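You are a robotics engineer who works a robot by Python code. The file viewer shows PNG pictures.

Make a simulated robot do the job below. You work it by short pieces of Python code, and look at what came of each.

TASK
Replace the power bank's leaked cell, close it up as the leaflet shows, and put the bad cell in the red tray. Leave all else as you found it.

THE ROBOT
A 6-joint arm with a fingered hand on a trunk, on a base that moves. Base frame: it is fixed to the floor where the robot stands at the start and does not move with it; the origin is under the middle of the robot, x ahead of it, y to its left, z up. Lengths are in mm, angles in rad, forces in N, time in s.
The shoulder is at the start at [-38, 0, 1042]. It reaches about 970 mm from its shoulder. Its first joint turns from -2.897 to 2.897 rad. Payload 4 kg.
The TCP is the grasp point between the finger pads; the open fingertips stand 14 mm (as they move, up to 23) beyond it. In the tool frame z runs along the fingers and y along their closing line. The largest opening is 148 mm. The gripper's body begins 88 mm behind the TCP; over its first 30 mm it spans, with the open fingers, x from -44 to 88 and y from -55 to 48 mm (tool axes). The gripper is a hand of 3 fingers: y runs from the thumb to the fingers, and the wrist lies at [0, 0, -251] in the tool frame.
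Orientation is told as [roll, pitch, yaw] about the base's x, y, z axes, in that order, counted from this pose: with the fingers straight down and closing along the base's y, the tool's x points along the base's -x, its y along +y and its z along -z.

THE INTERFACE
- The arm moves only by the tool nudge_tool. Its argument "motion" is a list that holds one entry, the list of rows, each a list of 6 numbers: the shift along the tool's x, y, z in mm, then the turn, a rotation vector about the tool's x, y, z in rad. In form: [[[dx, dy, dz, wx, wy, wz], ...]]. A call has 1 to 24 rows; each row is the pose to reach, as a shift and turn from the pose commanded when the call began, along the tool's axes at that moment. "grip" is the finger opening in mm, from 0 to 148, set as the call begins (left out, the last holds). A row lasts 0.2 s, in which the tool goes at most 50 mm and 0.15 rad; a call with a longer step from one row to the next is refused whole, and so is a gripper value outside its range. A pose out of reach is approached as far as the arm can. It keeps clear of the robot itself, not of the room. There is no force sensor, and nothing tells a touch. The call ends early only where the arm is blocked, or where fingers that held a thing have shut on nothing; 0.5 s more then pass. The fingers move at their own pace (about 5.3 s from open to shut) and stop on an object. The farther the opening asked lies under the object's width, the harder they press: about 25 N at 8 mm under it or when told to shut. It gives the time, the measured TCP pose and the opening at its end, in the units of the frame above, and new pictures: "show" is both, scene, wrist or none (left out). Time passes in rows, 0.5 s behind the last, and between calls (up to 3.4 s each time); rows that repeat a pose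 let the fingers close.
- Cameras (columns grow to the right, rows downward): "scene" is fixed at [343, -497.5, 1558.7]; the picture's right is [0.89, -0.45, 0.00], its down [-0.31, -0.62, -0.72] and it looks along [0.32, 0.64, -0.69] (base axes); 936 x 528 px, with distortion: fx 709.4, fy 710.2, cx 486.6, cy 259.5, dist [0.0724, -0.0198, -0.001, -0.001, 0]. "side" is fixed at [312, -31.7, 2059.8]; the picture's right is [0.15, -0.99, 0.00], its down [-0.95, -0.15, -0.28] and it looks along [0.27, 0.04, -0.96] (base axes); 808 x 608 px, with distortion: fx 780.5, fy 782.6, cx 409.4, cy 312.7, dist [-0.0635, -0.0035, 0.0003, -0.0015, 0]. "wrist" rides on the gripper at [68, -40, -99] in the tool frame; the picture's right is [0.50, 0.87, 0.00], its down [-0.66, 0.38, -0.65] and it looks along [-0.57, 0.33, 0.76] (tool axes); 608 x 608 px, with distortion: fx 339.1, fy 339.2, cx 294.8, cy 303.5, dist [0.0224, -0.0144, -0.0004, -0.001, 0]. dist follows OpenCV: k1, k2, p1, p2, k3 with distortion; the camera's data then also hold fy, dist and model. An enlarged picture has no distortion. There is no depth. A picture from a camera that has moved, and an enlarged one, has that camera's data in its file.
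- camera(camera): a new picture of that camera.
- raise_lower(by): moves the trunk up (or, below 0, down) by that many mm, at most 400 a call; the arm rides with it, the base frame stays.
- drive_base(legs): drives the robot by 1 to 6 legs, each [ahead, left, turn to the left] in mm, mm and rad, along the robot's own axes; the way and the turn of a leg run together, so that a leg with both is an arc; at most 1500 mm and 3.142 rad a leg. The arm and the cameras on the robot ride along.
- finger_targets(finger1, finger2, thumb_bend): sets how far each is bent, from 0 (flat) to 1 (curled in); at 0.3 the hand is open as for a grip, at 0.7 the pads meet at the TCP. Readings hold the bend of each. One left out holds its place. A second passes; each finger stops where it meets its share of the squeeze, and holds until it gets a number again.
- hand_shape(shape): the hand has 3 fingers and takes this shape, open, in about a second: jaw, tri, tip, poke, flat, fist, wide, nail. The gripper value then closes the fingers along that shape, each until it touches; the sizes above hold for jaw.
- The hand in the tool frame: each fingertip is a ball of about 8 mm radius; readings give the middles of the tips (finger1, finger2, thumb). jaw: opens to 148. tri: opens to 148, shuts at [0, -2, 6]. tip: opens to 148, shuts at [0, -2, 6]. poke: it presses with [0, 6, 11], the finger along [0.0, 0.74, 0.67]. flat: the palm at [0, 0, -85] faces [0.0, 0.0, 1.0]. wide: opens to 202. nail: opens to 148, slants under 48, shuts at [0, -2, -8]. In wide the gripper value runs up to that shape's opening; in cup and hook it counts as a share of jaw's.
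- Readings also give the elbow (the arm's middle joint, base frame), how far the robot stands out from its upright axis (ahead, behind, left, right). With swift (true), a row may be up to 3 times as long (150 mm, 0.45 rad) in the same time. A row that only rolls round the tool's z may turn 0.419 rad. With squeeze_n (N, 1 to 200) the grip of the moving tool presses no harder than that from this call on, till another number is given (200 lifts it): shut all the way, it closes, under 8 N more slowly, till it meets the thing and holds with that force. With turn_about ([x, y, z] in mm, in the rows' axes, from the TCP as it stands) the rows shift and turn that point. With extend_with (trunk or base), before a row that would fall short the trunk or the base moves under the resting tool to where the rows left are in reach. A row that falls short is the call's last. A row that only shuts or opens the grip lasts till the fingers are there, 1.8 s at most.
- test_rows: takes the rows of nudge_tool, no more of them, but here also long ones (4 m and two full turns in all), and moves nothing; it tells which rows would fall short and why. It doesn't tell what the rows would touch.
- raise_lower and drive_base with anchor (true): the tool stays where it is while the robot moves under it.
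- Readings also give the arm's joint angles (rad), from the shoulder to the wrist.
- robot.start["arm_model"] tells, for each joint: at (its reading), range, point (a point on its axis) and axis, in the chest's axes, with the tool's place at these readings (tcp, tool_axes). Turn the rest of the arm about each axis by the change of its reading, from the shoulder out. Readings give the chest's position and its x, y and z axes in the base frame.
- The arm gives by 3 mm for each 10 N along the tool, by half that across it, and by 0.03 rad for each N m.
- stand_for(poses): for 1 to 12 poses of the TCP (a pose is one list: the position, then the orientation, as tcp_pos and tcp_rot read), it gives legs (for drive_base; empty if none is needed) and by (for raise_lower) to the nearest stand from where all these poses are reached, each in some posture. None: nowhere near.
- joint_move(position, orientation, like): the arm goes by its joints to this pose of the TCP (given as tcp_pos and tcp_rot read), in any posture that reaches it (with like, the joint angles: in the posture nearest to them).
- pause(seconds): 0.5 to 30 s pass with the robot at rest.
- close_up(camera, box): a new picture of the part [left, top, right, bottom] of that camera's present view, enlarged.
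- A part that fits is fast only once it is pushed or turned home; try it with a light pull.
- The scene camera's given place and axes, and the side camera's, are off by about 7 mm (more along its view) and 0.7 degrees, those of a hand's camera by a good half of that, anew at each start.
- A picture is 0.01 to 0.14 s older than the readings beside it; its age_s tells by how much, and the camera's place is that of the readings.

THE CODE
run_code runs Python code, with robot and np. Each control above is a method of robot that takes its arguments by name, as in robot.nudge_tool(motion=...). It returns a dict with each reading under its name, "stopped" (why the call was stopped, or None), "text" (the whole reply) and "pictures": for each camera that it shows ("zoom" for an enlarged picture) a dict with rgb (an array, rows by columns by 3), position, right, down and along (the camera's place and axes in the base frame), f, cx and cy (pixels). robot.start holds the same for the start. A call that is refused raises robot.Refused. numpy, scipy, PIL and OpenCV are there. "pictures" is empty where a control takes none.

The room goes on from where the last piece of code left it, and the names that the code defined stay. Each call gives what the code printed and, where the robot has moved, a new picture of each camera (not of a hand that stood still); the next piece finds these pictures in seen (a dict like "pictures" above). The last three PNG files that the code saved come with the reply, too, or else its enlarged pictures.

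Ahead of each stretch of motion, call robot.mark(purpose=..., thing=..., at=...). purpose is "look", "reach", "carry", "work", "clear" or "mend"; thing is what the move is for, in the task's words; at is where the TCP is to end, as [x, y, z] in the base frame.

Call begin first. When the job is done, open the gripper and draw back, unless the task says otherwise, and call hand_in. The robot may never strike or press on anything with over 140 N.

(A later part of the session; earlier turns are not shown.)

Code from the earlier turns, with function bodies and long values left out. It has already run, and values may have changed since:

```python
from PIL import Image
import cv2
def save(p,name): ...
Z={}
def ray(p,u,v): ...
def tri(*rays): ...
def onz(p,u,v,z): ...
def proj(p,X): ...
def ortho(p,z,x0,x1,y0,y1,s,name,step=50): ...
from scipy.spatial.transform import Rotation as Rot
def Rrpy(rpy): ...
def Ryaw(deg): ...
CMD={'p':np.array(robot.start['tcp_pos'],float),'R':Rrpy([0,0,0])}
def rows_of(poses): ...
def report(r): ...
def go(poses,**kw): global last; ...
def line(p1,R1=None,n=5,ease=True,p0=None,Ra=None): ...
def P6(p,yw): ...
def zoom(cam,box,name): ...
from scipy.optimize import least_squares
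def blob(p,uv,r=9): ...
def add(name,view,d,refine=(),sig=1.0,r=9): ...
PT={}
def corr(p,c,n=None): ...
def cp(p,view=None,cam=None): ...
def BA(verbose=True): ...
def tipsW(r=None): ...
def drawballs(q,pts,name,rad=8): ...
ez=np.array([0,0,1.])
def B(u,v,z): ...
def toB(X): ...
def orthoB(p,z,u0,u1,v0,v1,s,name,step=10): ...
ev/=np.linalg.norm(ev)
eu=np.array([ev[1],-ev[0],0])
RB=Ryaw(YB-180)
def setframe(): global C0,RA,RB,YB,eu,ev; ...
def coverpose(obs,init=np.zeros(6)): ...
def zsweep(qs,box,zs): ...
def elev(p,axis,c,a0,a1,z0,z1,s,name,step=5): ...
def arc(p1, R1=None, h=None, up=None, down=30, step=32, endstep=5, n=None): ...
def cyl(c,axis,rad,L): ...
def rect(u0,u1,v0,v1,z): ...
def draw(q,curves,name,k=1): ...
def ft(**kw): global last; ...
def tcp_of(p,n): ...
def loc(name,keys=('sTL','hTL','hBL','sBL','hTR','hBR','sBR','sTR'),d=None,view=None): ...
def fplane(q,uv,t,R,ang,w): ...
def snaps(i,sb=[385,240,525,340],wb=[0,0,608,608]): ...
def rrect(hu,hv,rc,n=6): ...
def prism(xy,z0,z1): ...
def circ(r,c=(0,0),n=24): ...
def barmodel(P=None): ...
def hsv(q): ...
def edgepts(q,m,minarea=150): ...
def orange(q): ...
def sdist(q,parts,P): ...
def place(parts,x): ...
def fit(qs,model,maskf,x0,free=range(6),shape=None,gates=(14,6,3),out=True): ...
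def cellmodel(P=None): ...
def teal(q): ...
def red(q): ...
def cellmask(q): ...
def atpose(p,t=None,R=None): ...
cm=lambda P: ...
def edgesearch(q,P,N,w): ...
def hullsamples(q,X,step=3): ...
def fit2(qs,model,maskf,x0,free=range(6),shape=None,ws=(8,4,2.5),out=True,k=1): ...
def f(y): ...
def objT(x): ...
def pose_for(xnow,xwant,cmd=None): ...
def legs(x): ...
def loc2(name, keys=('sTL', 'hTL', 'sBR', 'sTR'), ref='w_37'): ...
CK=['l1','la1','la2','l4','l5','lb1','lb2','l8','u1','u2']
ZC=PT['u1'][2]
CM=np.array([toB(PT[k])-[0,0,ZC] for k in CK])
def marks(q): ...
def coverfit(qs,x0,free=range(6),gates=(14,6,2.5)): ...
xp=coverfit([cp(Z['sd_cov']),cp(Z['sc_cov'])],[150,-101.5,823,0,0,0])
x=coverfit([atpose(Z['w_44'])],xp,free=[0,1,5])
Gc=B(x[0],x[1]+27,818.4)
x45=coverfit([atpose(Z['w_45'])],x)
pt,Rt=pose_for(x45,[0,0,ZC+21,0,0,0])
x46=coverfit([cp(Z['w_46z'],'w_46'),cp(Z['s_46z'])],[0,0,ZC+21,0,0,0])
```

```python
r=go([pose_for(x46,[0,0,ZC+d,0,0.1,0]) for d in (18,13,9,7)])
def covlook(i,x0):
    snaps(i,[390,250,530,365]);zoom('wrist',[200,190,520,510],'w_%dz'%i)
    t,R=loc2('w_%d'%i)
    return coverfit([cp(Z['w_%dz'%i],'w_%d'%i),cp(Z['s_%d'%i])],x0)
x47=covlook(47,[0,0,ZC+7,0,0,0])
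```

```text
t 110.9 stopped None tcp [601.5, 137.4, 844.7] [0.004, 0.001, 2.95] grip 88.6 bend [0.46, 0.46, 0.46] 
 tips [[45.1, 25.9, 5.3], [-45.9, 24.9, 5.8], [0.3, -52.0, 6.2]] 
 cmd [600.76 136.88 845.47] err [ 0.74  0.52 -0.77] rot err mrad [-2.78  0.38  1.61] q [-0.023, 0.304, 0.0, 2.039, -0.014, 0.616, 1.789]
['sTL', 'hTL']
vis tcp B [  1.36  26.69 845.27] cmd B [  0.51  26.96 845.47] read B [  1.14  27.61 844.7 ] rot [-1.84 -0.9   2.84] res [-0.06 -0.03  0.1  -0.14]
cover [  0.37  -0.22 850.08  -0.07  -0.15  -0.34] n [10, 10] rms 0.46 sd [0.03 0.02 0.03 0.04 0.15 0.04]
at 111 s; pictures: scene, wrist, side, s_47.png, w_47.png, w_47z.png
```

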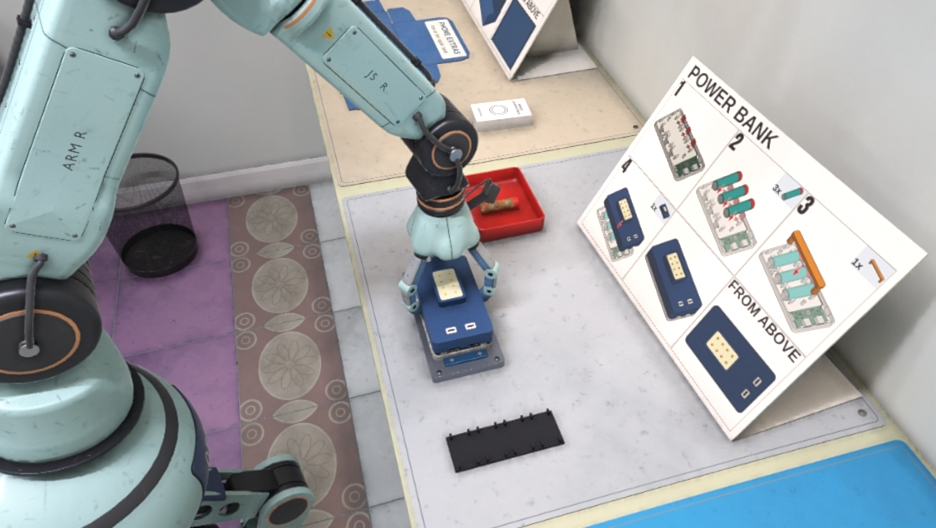

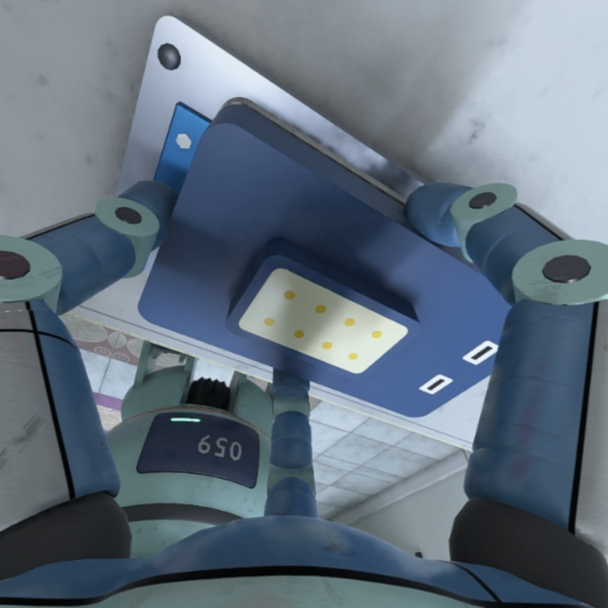

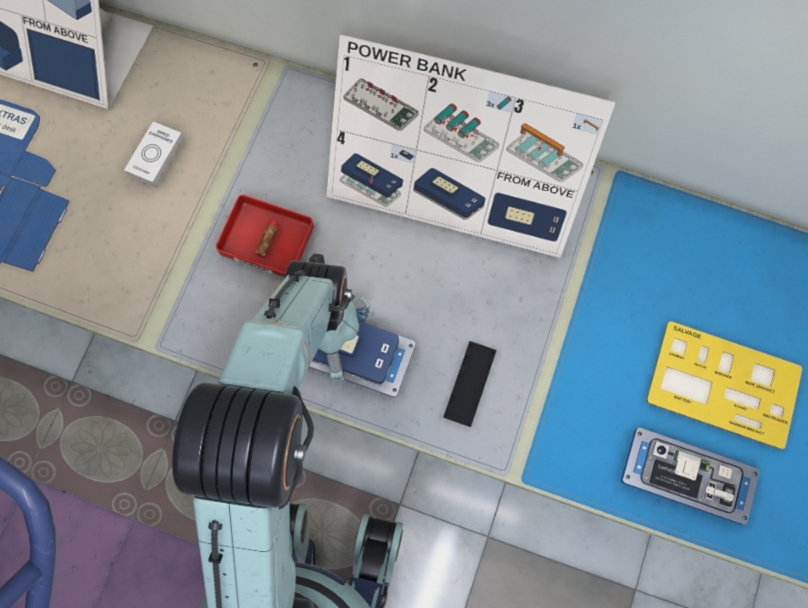

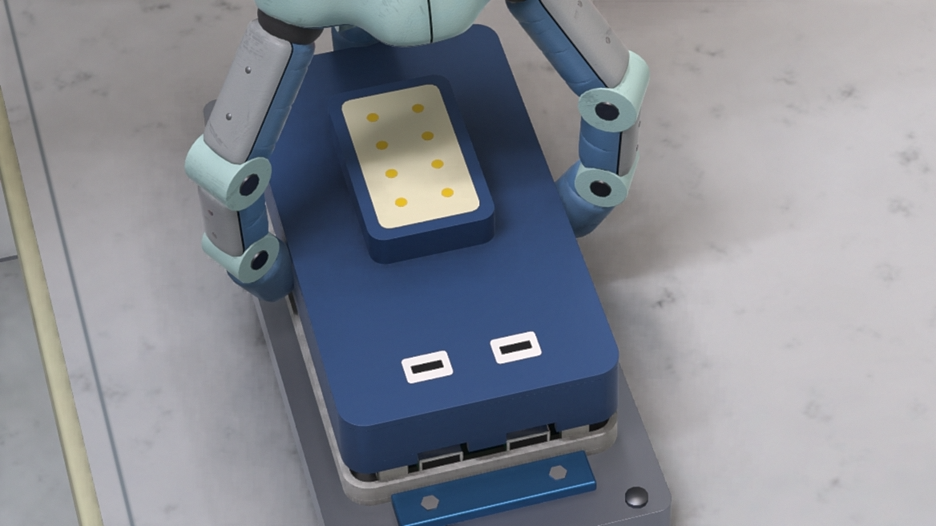

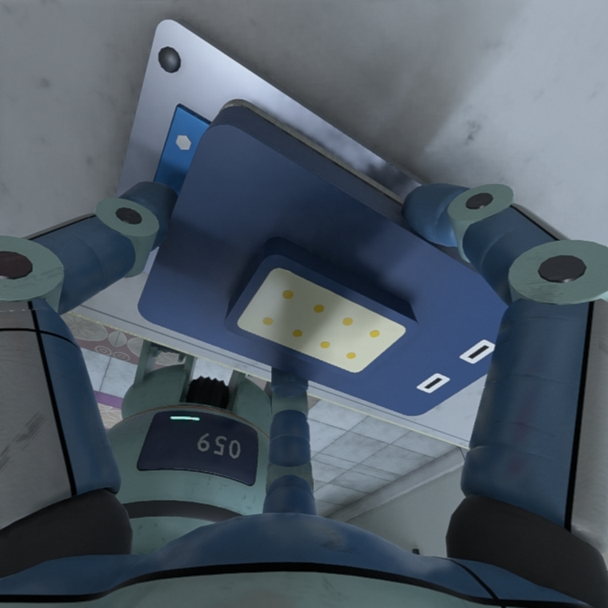

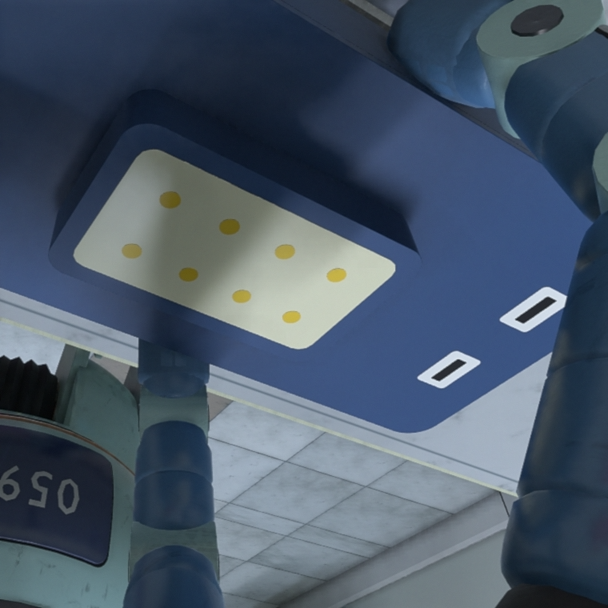

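```python
r=go([pose_for(x47,[-0.05,0.1,ZC+d,0,0,0.05]) for d in (6.6,5.5,3.5,1.5,0.3)])
x48=covlook(48,[0,0,ZC+1.5,0,0,0])
```

```text
t 112.1 stopped None tcp [600.2, 136.8, 839.3] [0.004, 0.001, 2.952] grip 88.2 bend [0.46, 0.46, 0.46] 
 tips [[45.1, 25.9, 5.3], [-45.7, 26.3, 6.3], [0.3, -52.0, 6.2]] 
 cmd [600.22 137.31 838.97] err [-0.02 -0.51  0.33] rot err mrad [-4.43 -2.02 -3.26] q [-0.023, 0.314, 0.0, 2.044, -0.014, 0.6, 1.791]
['sTL', 'hTL']
vis tcp B [  0.69  26.9  839.72] cmd B [ -0.11  27.28 838.97] read B [ -0.03  26.78 839.3 ] rot [-2.28 -4.33 -2.56] res [-0.02 -0.03 -0.01 -0.02]
cover [ -0.05  -0.37 844.6    0.02  -0.02   0.02] n [10, 10] rms 0.22 sd [0.03 0.02 0.02 0.04 0.15 0.04]
at 112 s; pictures: scene, wrist, side, s_48.png, w_48.png, w_48z.png
```

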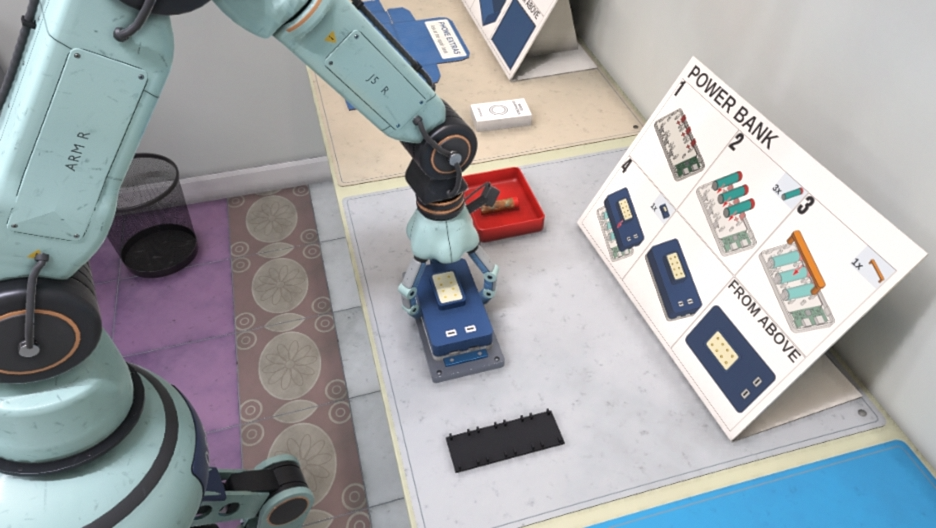

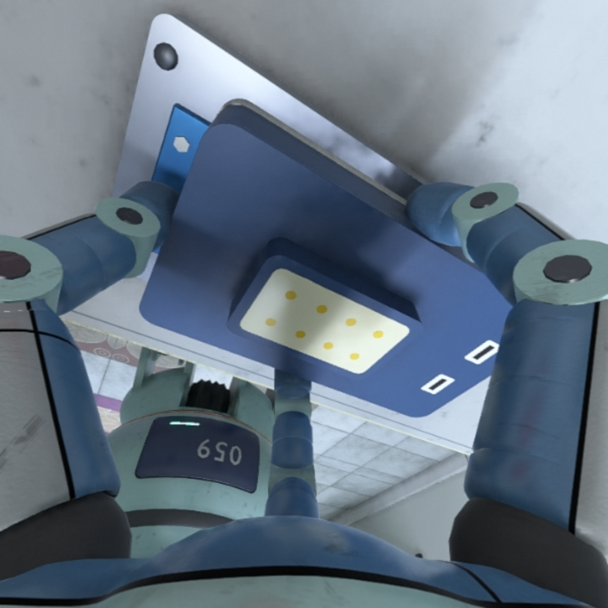

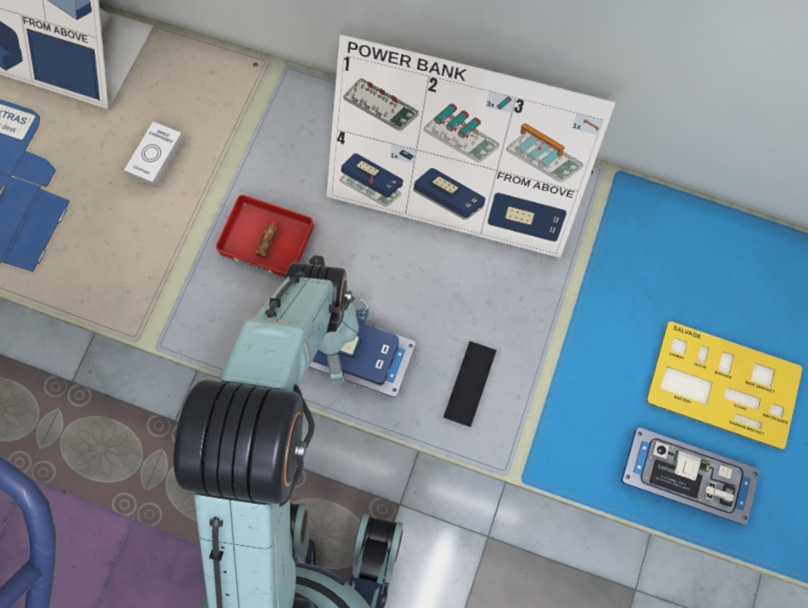

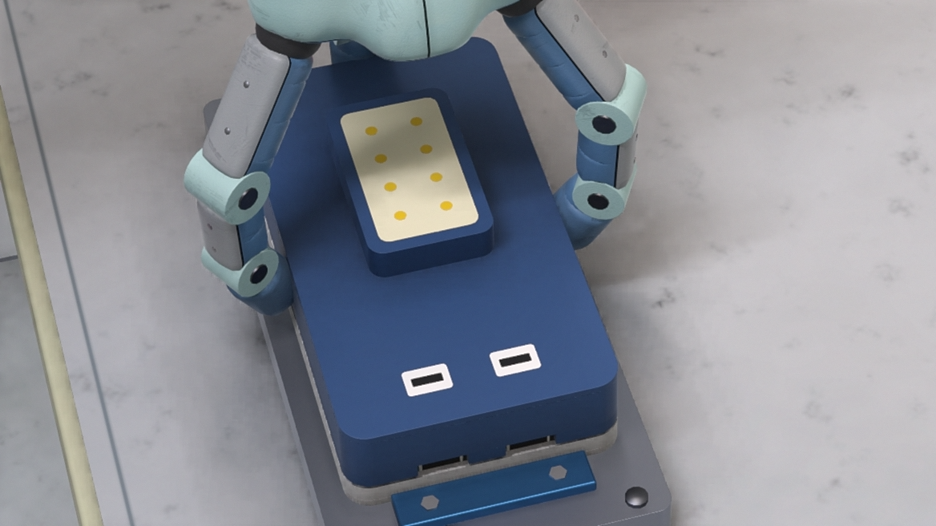

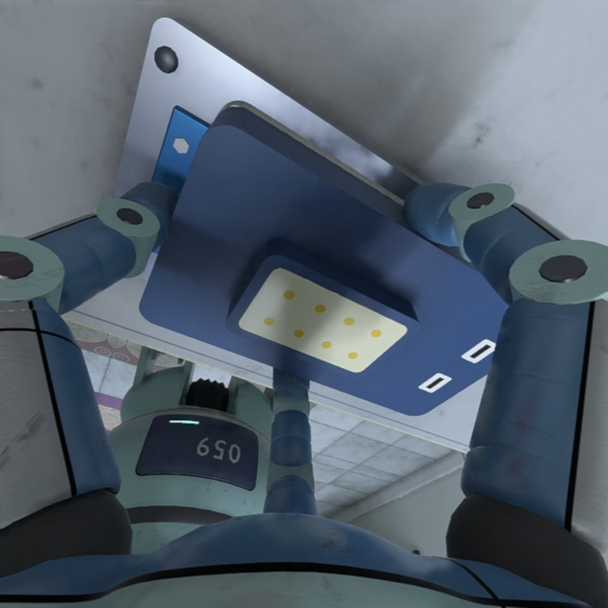

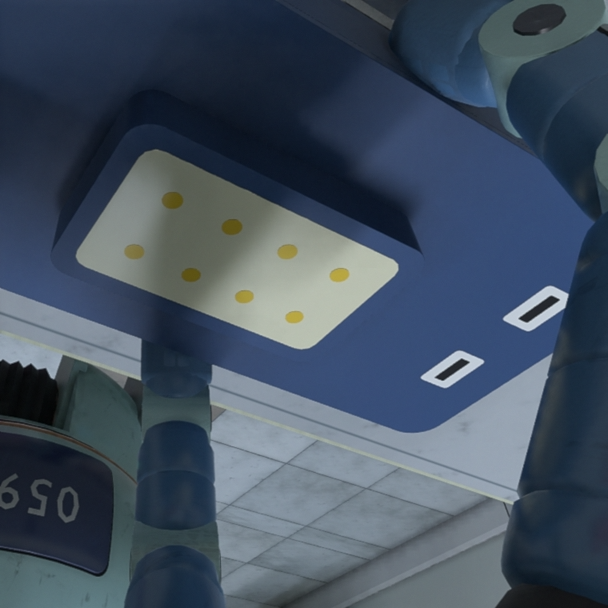

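```python
p48=CMD['p'].copy();R48=CMD['R']
robot.mark(purpose='work',thing="power bank's cover",at=(p48-2*ez).tolist())
r=go([(p48+0.5*ev-d*ez,R48) for d in (1,3,5.5,8)],grip=0,squeeze_n=35)
x49=covlook(49,[0,0,ZC+0.5,0,0,0])
```

```text
t 113.0 stopped None tcp [601.6, 136.3, 837.2] [0.004, 0.005, 2.952] grip 87.7 bend [0.46, 0.46, 0.47] 
 tips [[45.1, 25.9, 5.3], [-45.7, 26.3, 6.3], [0.3, -52.0, 6.2]] 
 cmd [600.31 137.8  830.97] err [ 1.29 -1.5   6.23] rot err mrad [-5.18 -5.95 -3.27] q [-0.026, 0.319, 0.0, 2.044, -0.019, 0.595, 1.799]
['sTL', 'hTL']
vis tcp B [ -0.06  27.65 837.65] cmd B [ -0.11  27.78 830.97] read B [  1.44  26.55 837.2 ] rot [-6.27 -5.03 -5.25] res [-0.25  0.04  0.25 -0.09]
cover [ -0.57   0.2  843.78  -0.47  -0.15   0.01] n [10, 10] rms 0.49 sd [0.03 0.02 0.03 0.04 0.15 0.05]
at 113 s; pictures: scene, wrist, side, s_49.png, w_49.png, w_49z.png
```

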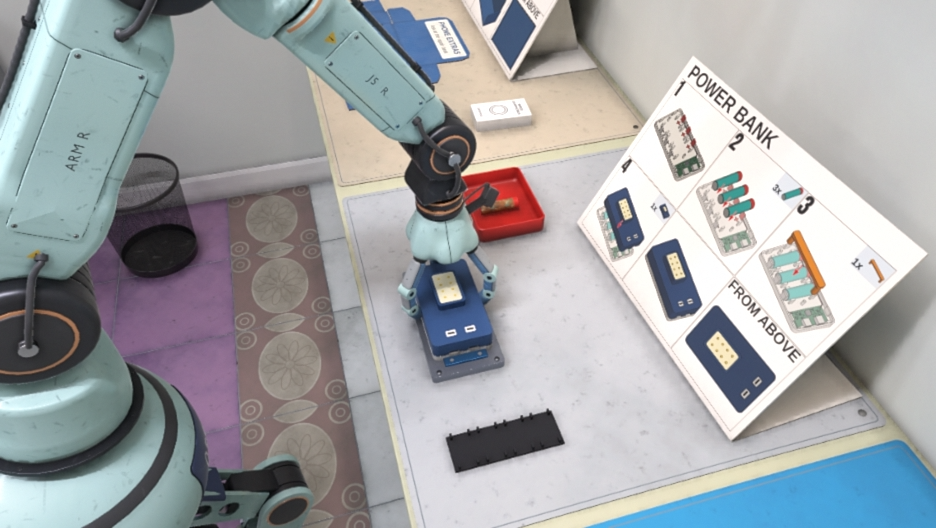

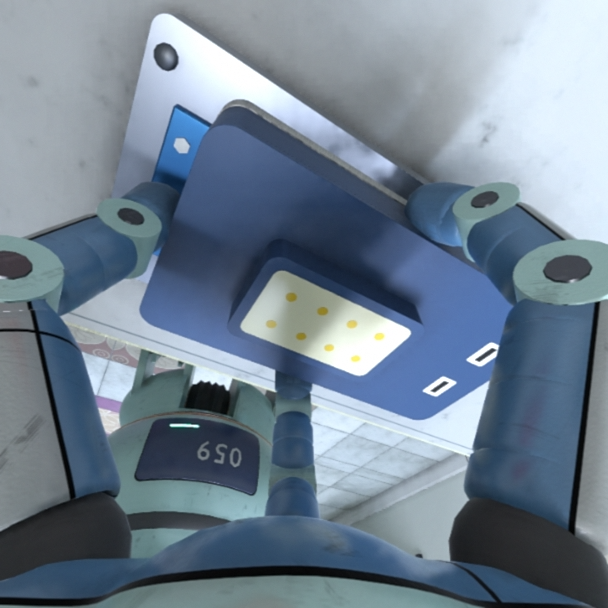

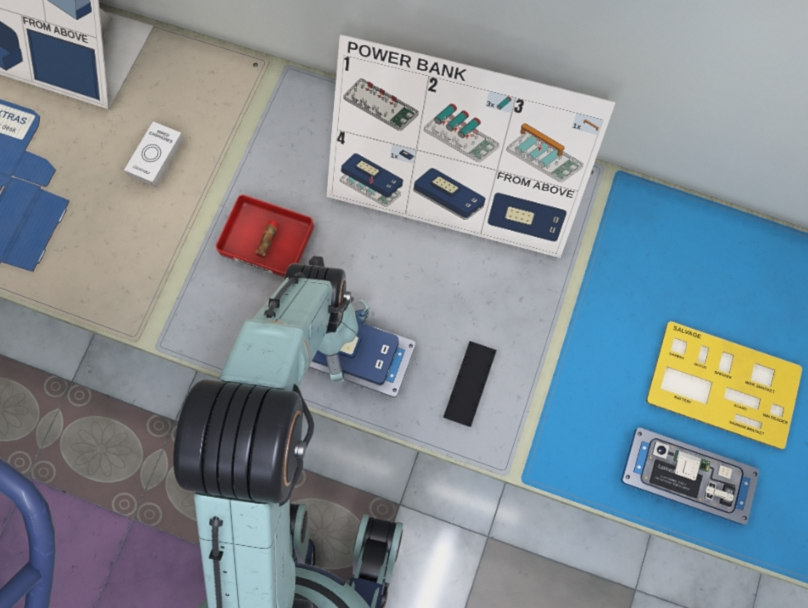

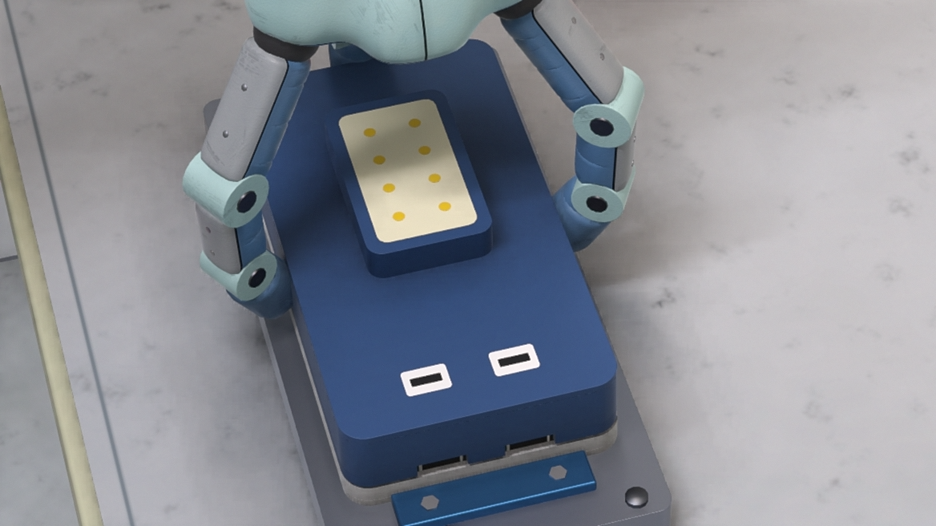

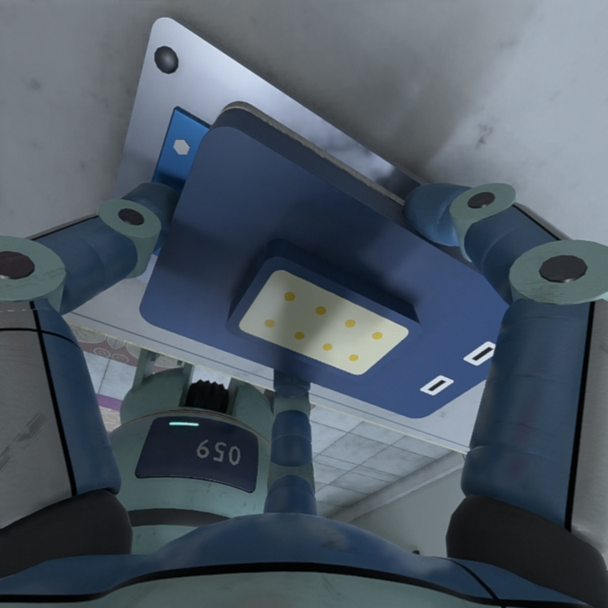

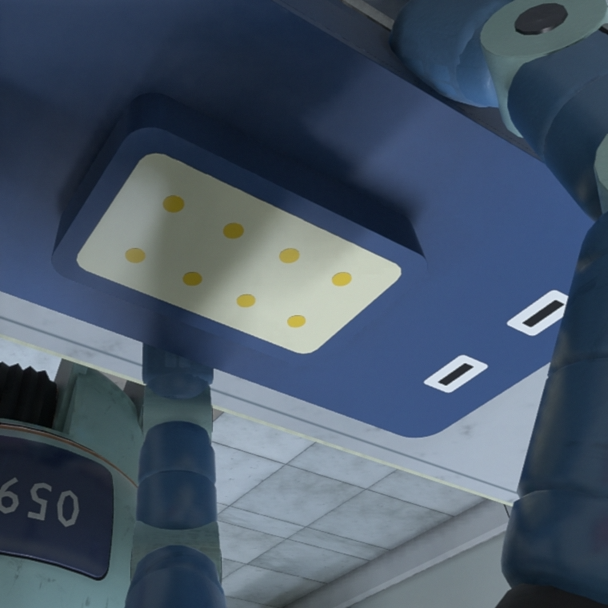

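```python
def tl(a): return Rot.from_rotvec(eu*np.radians(a)).as_matrix()@R48
r=go([(p48+0.5*ev+0.4*eu-8.7*ez,tl(0.8)),(p48+0.5*ev+0.4*eu-9.4*ez,tl(1.6)),(p48+0.5*ev+0.4*eu-10*ez,tl(2.3))])
x50=covlook(50,[0,0,ZC+0.3,0,0,0])
```

```text
t 113.9 stopped None tcp [600.9, 137.8, 836.0] [-0.026, 0.001, 2.955] grip 87.5 bend [0.47, 0.46, 0.46] 
 tips [[46.5, 25.1, 5.4], [-45.6, 24.5, 5.6], [0.3, -52.0, 6.2]] 
 cmd [600.7  137.73 828.97] err [0.2  0.07 7.03] rot err mrad [-14.38  -0.06  -0.33] q [-0.007, 0.319, 0.0, 2.046, 0.042, 0.588, 1.726]
['sTL', 'hTL']
vis tcp B [  0.29  27.05 836.76] cmd B [  0.29  27.78 828.97] read B [  0.47  27.89 836.  ] rot [-16.37  -1.47  -2.1 ] res [-0.14 -0.09  0.07  0.16]
cover [ -0.17   0.17 843.23  -0.04  -0.06  -0.01] n [10, 10] rms 0.44 sd [0.03 0.02 0.03 0.04 0.15 0.04]
at 114 s; pictures: scene, wrist, side, s_50.png, w_50.png, w_50z.png
```

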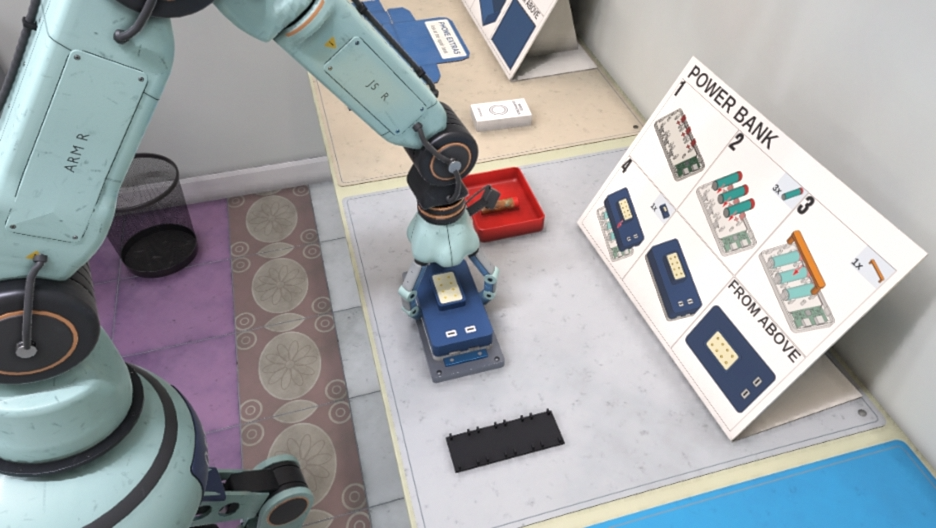

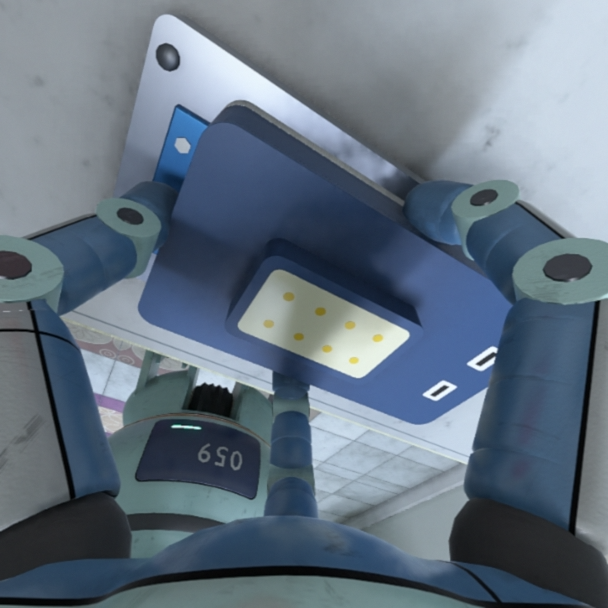

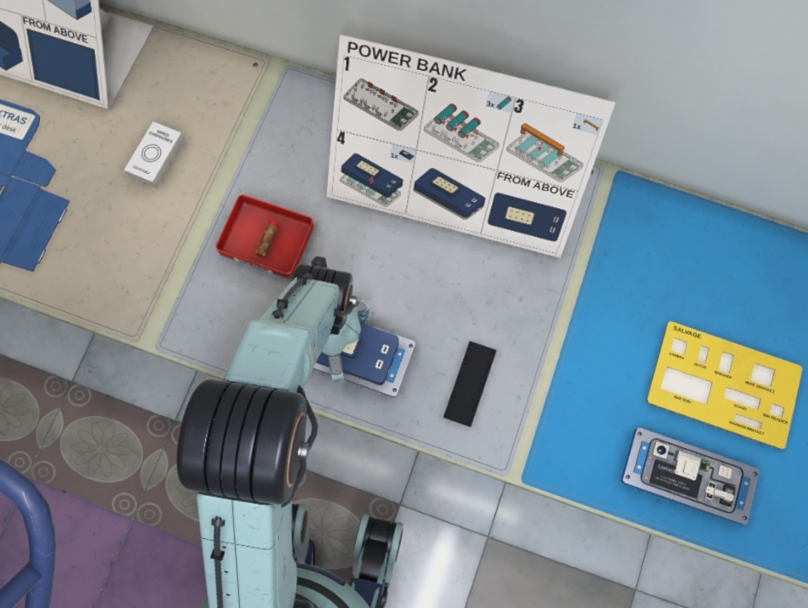

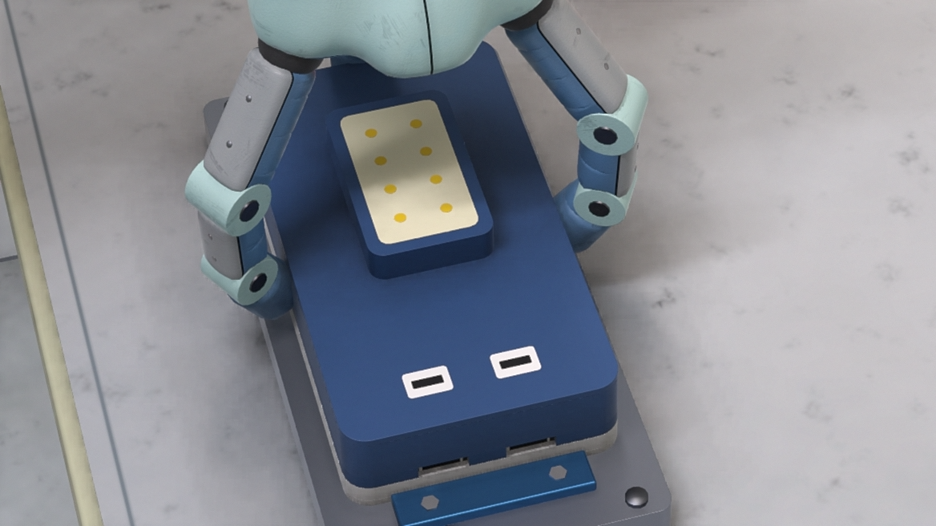

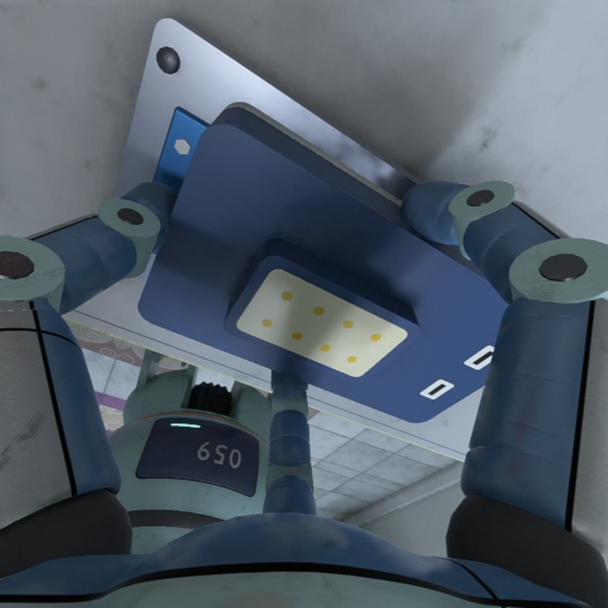

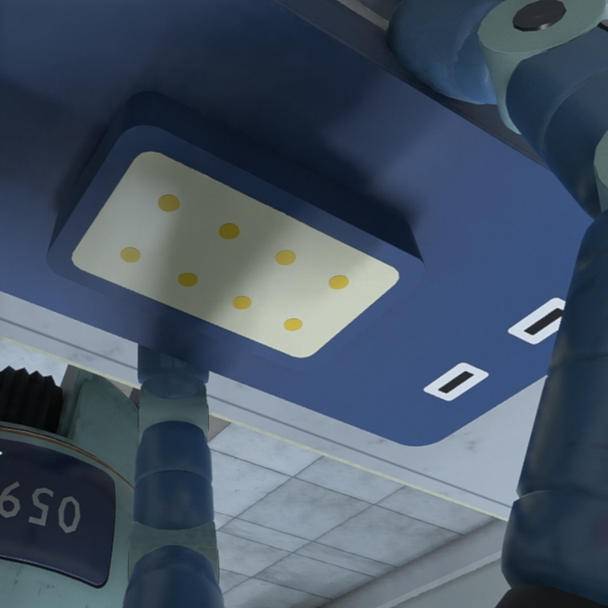

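```python
b=p48+0.2*ev+0.4*eu
r=go([(b-6*ez,tl(1.6)),(b-2.5*ez,tl(1.0)),(b-1*ez,tl(0.7)),(b+0.2*ez,tl(0.6))])
x51=covlook(51,[0,0,ZC+0.3,0,0,0])
```

```text
t 114.7 stopped None tcp [600.9, 136.8, 837.6] [-0.012, 0.002, 2.955] grip 87.5 bend [0.47, 0.46, 0.46] 
 tips [[46.6, 24.1, 6.3], [-46.1, 24.7, 6.9], [0.3, -52.0, 6.2]] 
 cmd [600.65 137.43 839.17] err [ 0.25 -0.63 -1.57] rot err mrad [ 0.82 -4.01 -0.28] q [-0.016, 0.316, 0.0, 2.046, 0.012, 0.595, 1.759]
['sTL', 'hTL']
vis tcp B [  0.34  27.02 837.6 ] cmd B [  0.29  27.48 839.17] read B [  0.66  26.91 837.6 ] rot [-0.44 -3.77 -0.52] res [-0.09 -0.19  0.14  0.22]
cover [ -0.02   0.24 843.08   0.11  -0.1    0.05] n [10, 10] rms 0.25 sd [0.03 0.02 0.03 0.04 0.14 0.04]
at 115 s; pictures: scene, wrist, side, s_51.png, w_51.png, w_51z.png
```

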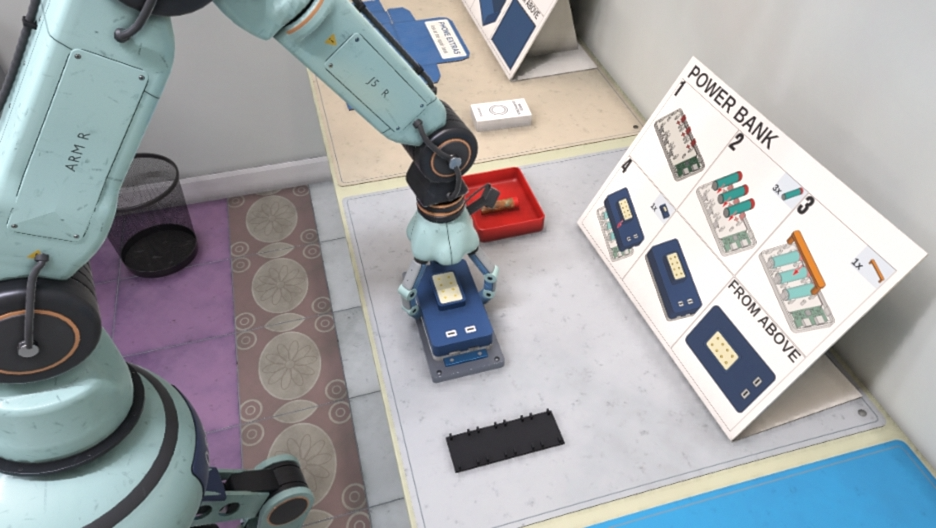

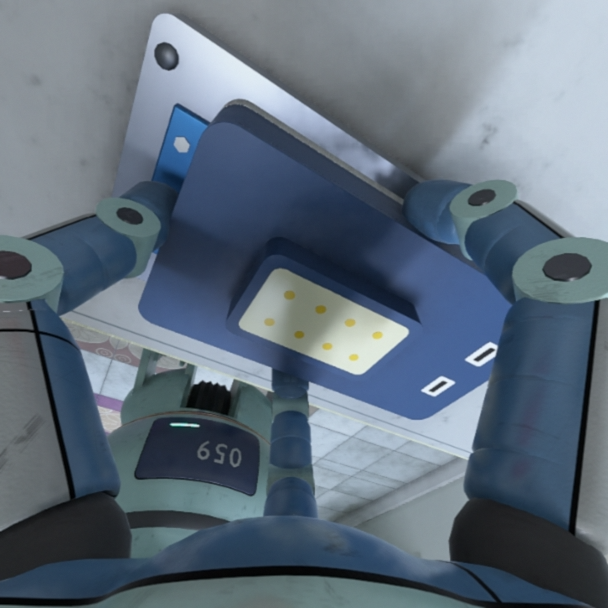

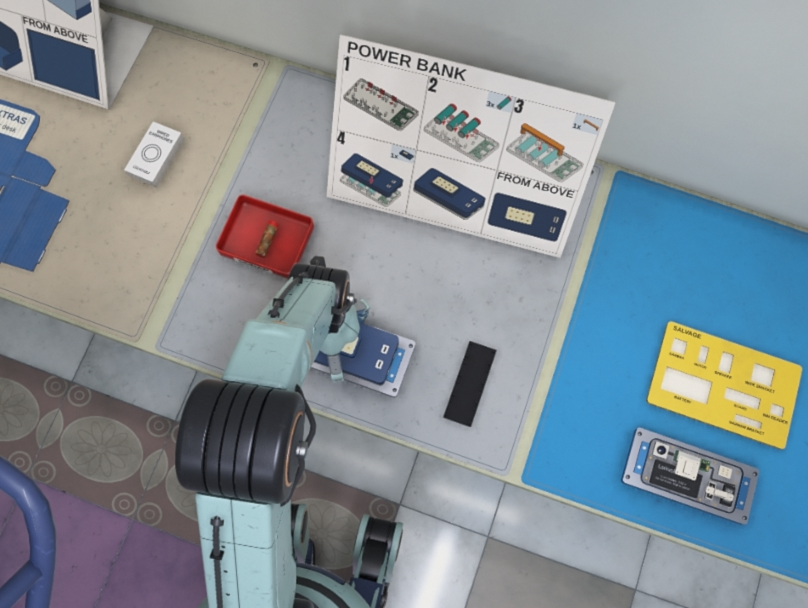

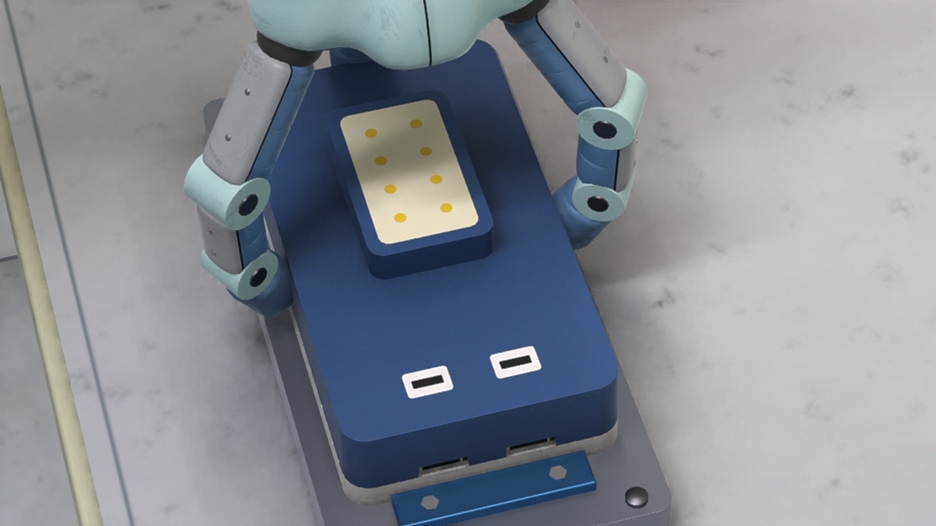

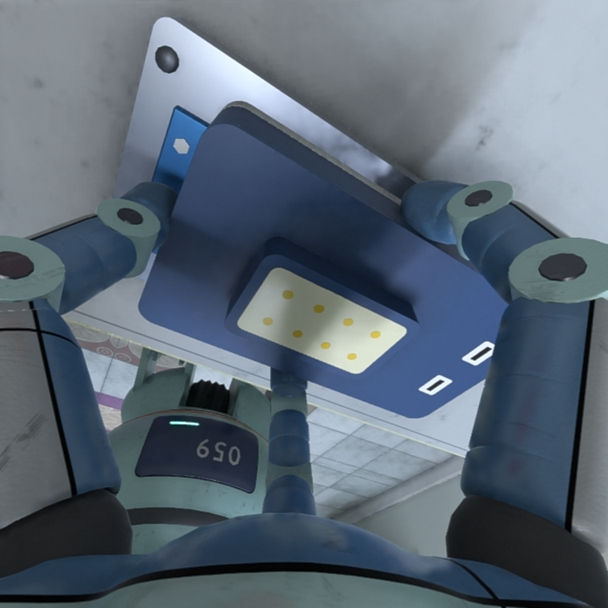

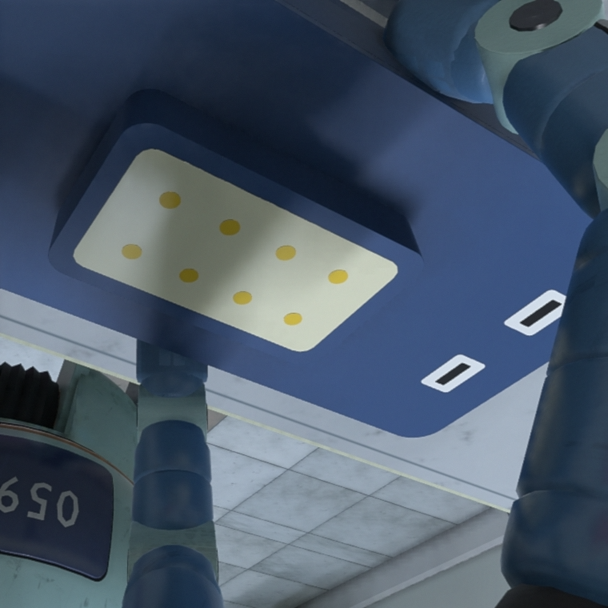

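```python
END=B(-70,27,1010)
robot.mark(purpose='clear',thing="power bank's cover",at=END.tolist())
r=go([(b-1.6*ez,tl(0.6))]*4,grip=118)
assert r['grip_width']>106
p0=CMD['p'].copy()
r=go([(p0+d*ez,CMD['R']) for d in (6,18,38)]+line(END,RB,n=6,p0=p0+38*ez),grip=148,squeeze_n=200)
zoom('scene',[380,250,530,390],'end1');zoom('scene',[430,150,580,255],'end2')
x=coverfit([cp(Z['end1'])],[0,0,ZC,0,0,0],free=[0,2,3,5]);x=coverfit([cp(Z['b2'],'scene')],[0,0,ZC,0,0,0],free=[0,2,3,5])
Image.fromarray(np.hstack([Z['b2']['rgb'][:,240:700],Z['end1']['rgb'][:,240:700]])).save('d1.png')
```

```text
t 116.0 stopped None tcp [600.4, 137.0, 836.0] [-0.014, 0.001, 2.956] grip 118.6 bend [0.38, 0.38, 0.38] 
 tips [[58.1, 32.8, 5.4], [-58.0, 32.6, 5.9], [0.3, -66.6, 6.1]] 
 cmd [600.65 137.43 837.37] err [-0.25 -0.43 -1.37] rot err mrad [ 2.97 -3.39  0.72] q [-0.014, 0.318, 0.0, 2.047, 0.017, 0.59, 1.752]
t 118.2 stopped None tcp [530.8, 149.5, 1009.9] [-0.001, 0.001, 2.955] grip 147.9 bend [0.29, 0.29, 0.3] 
 tips [[72.1, 40.9, 6.2], [-70.6, 41.3, 5.5], [-0.6, -82.1, 6.1]] 
 cmd [ 531.51  150.13 1010.  ] err [-0.71 -0.63 -0.1 ] rot err mrad [ 0.8  -1.17  1.91] q [-0.068, -0.129, 0.0, 2.082, -0.014, 1.007, 1.827]
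cover [ -0.     0.   843.25   0.     0.     0.05] n [10] rms 0.1 sd [0.04 0.05 0.11 0.06]
cover [ -0.01   0.   843.23  -0.03   0.    -0.01] n [10] rms 0.08 sd [0.04 0.05 0.11 0.06]
at 118 s; pictures: scene, wrist, side, end1.png, end2.png, d1.png
```

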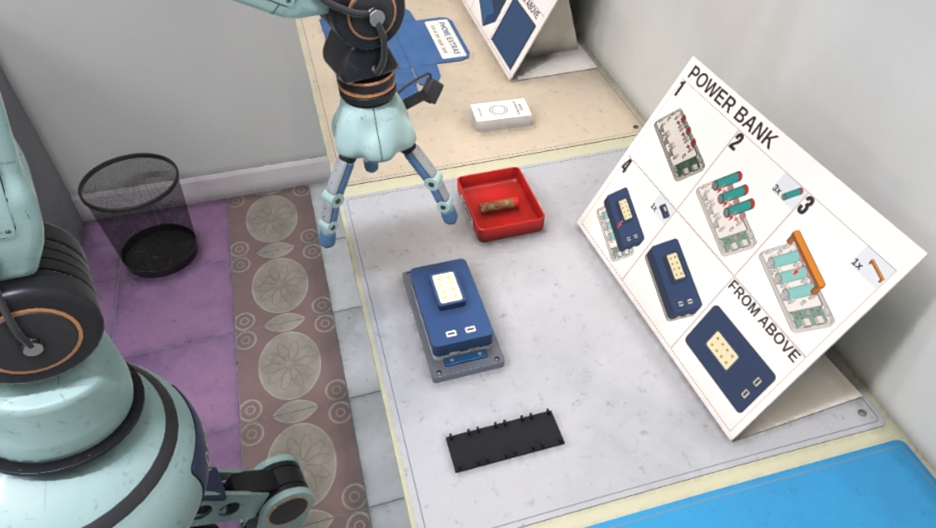

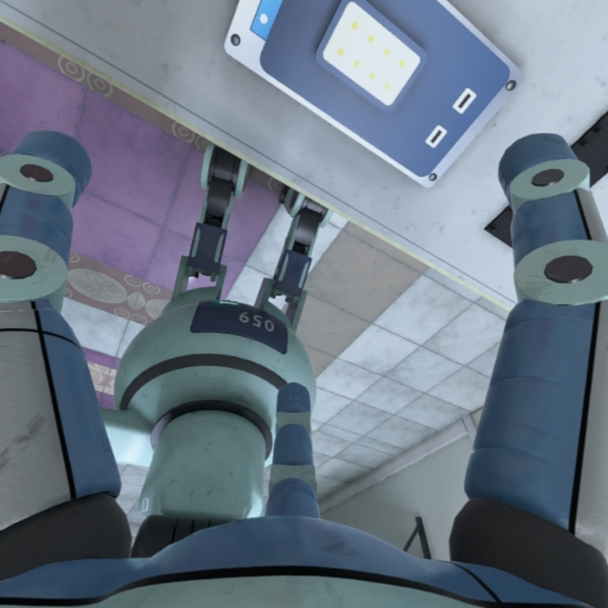

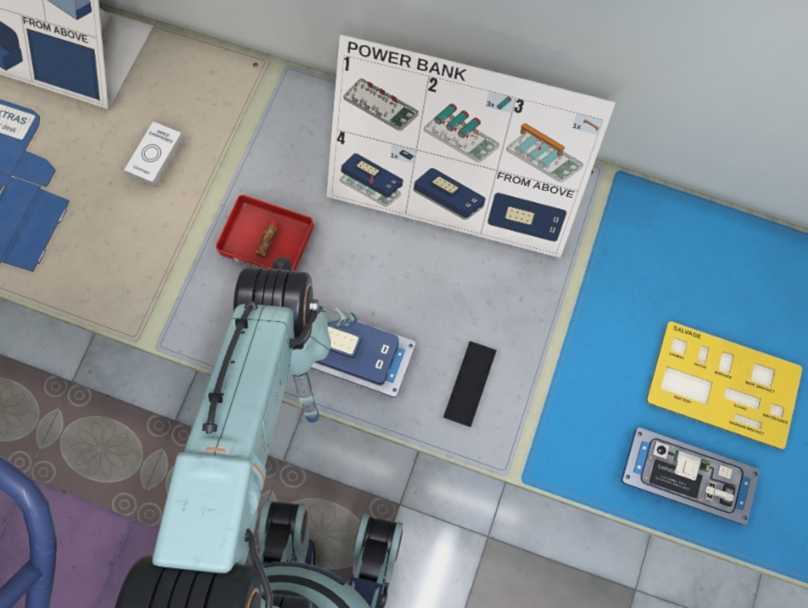

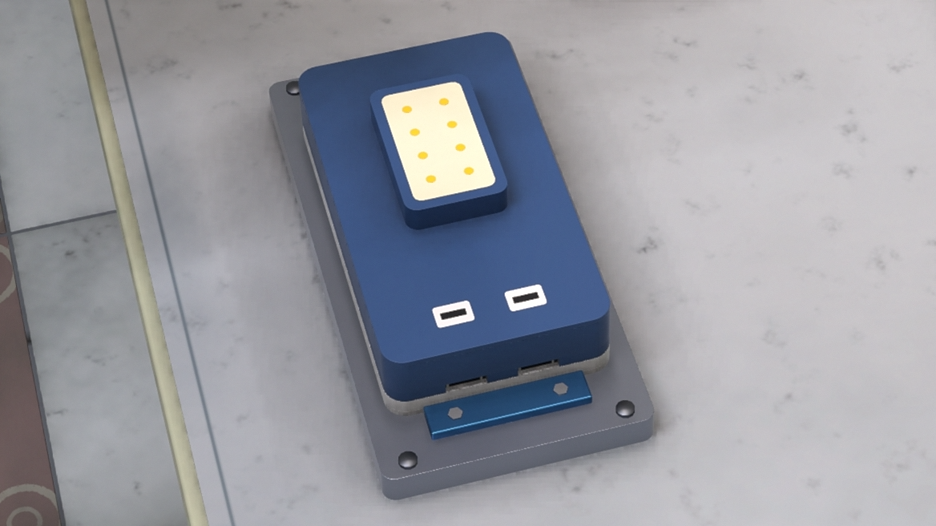

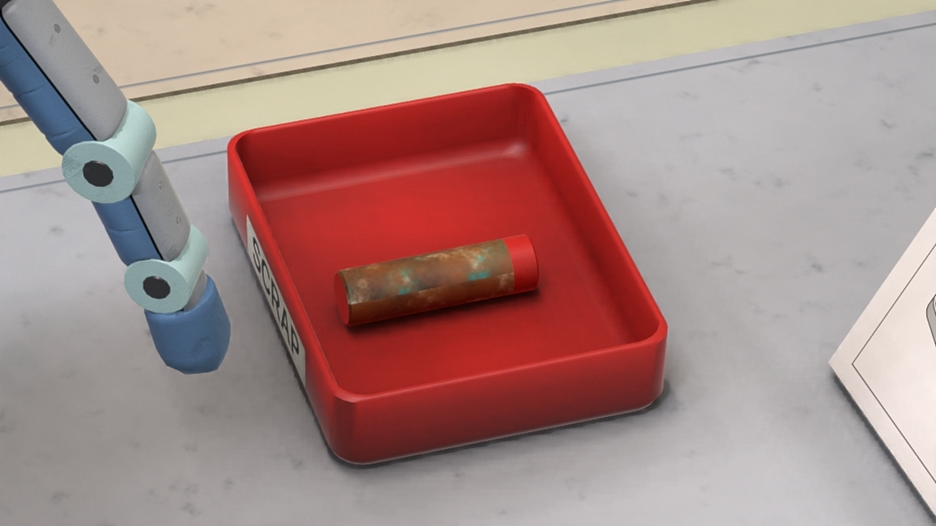

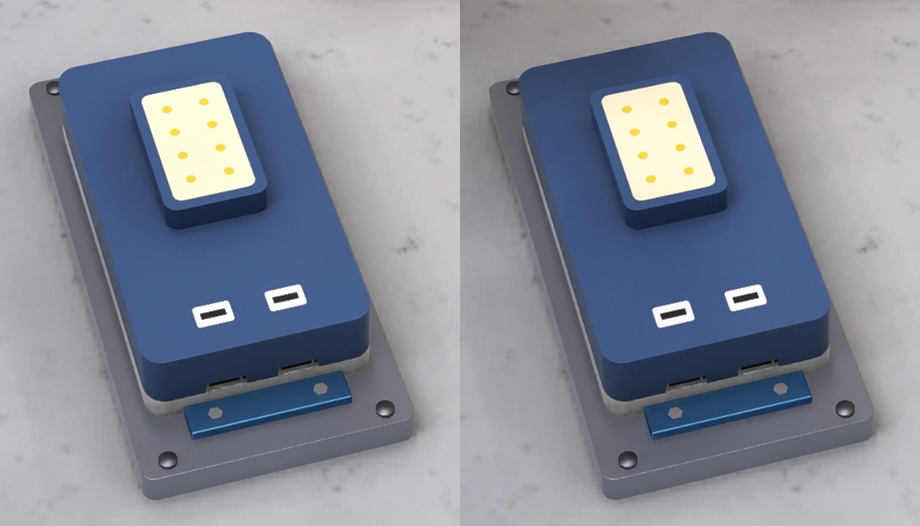

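Request:
hand_in()

```text
Handed in.
```

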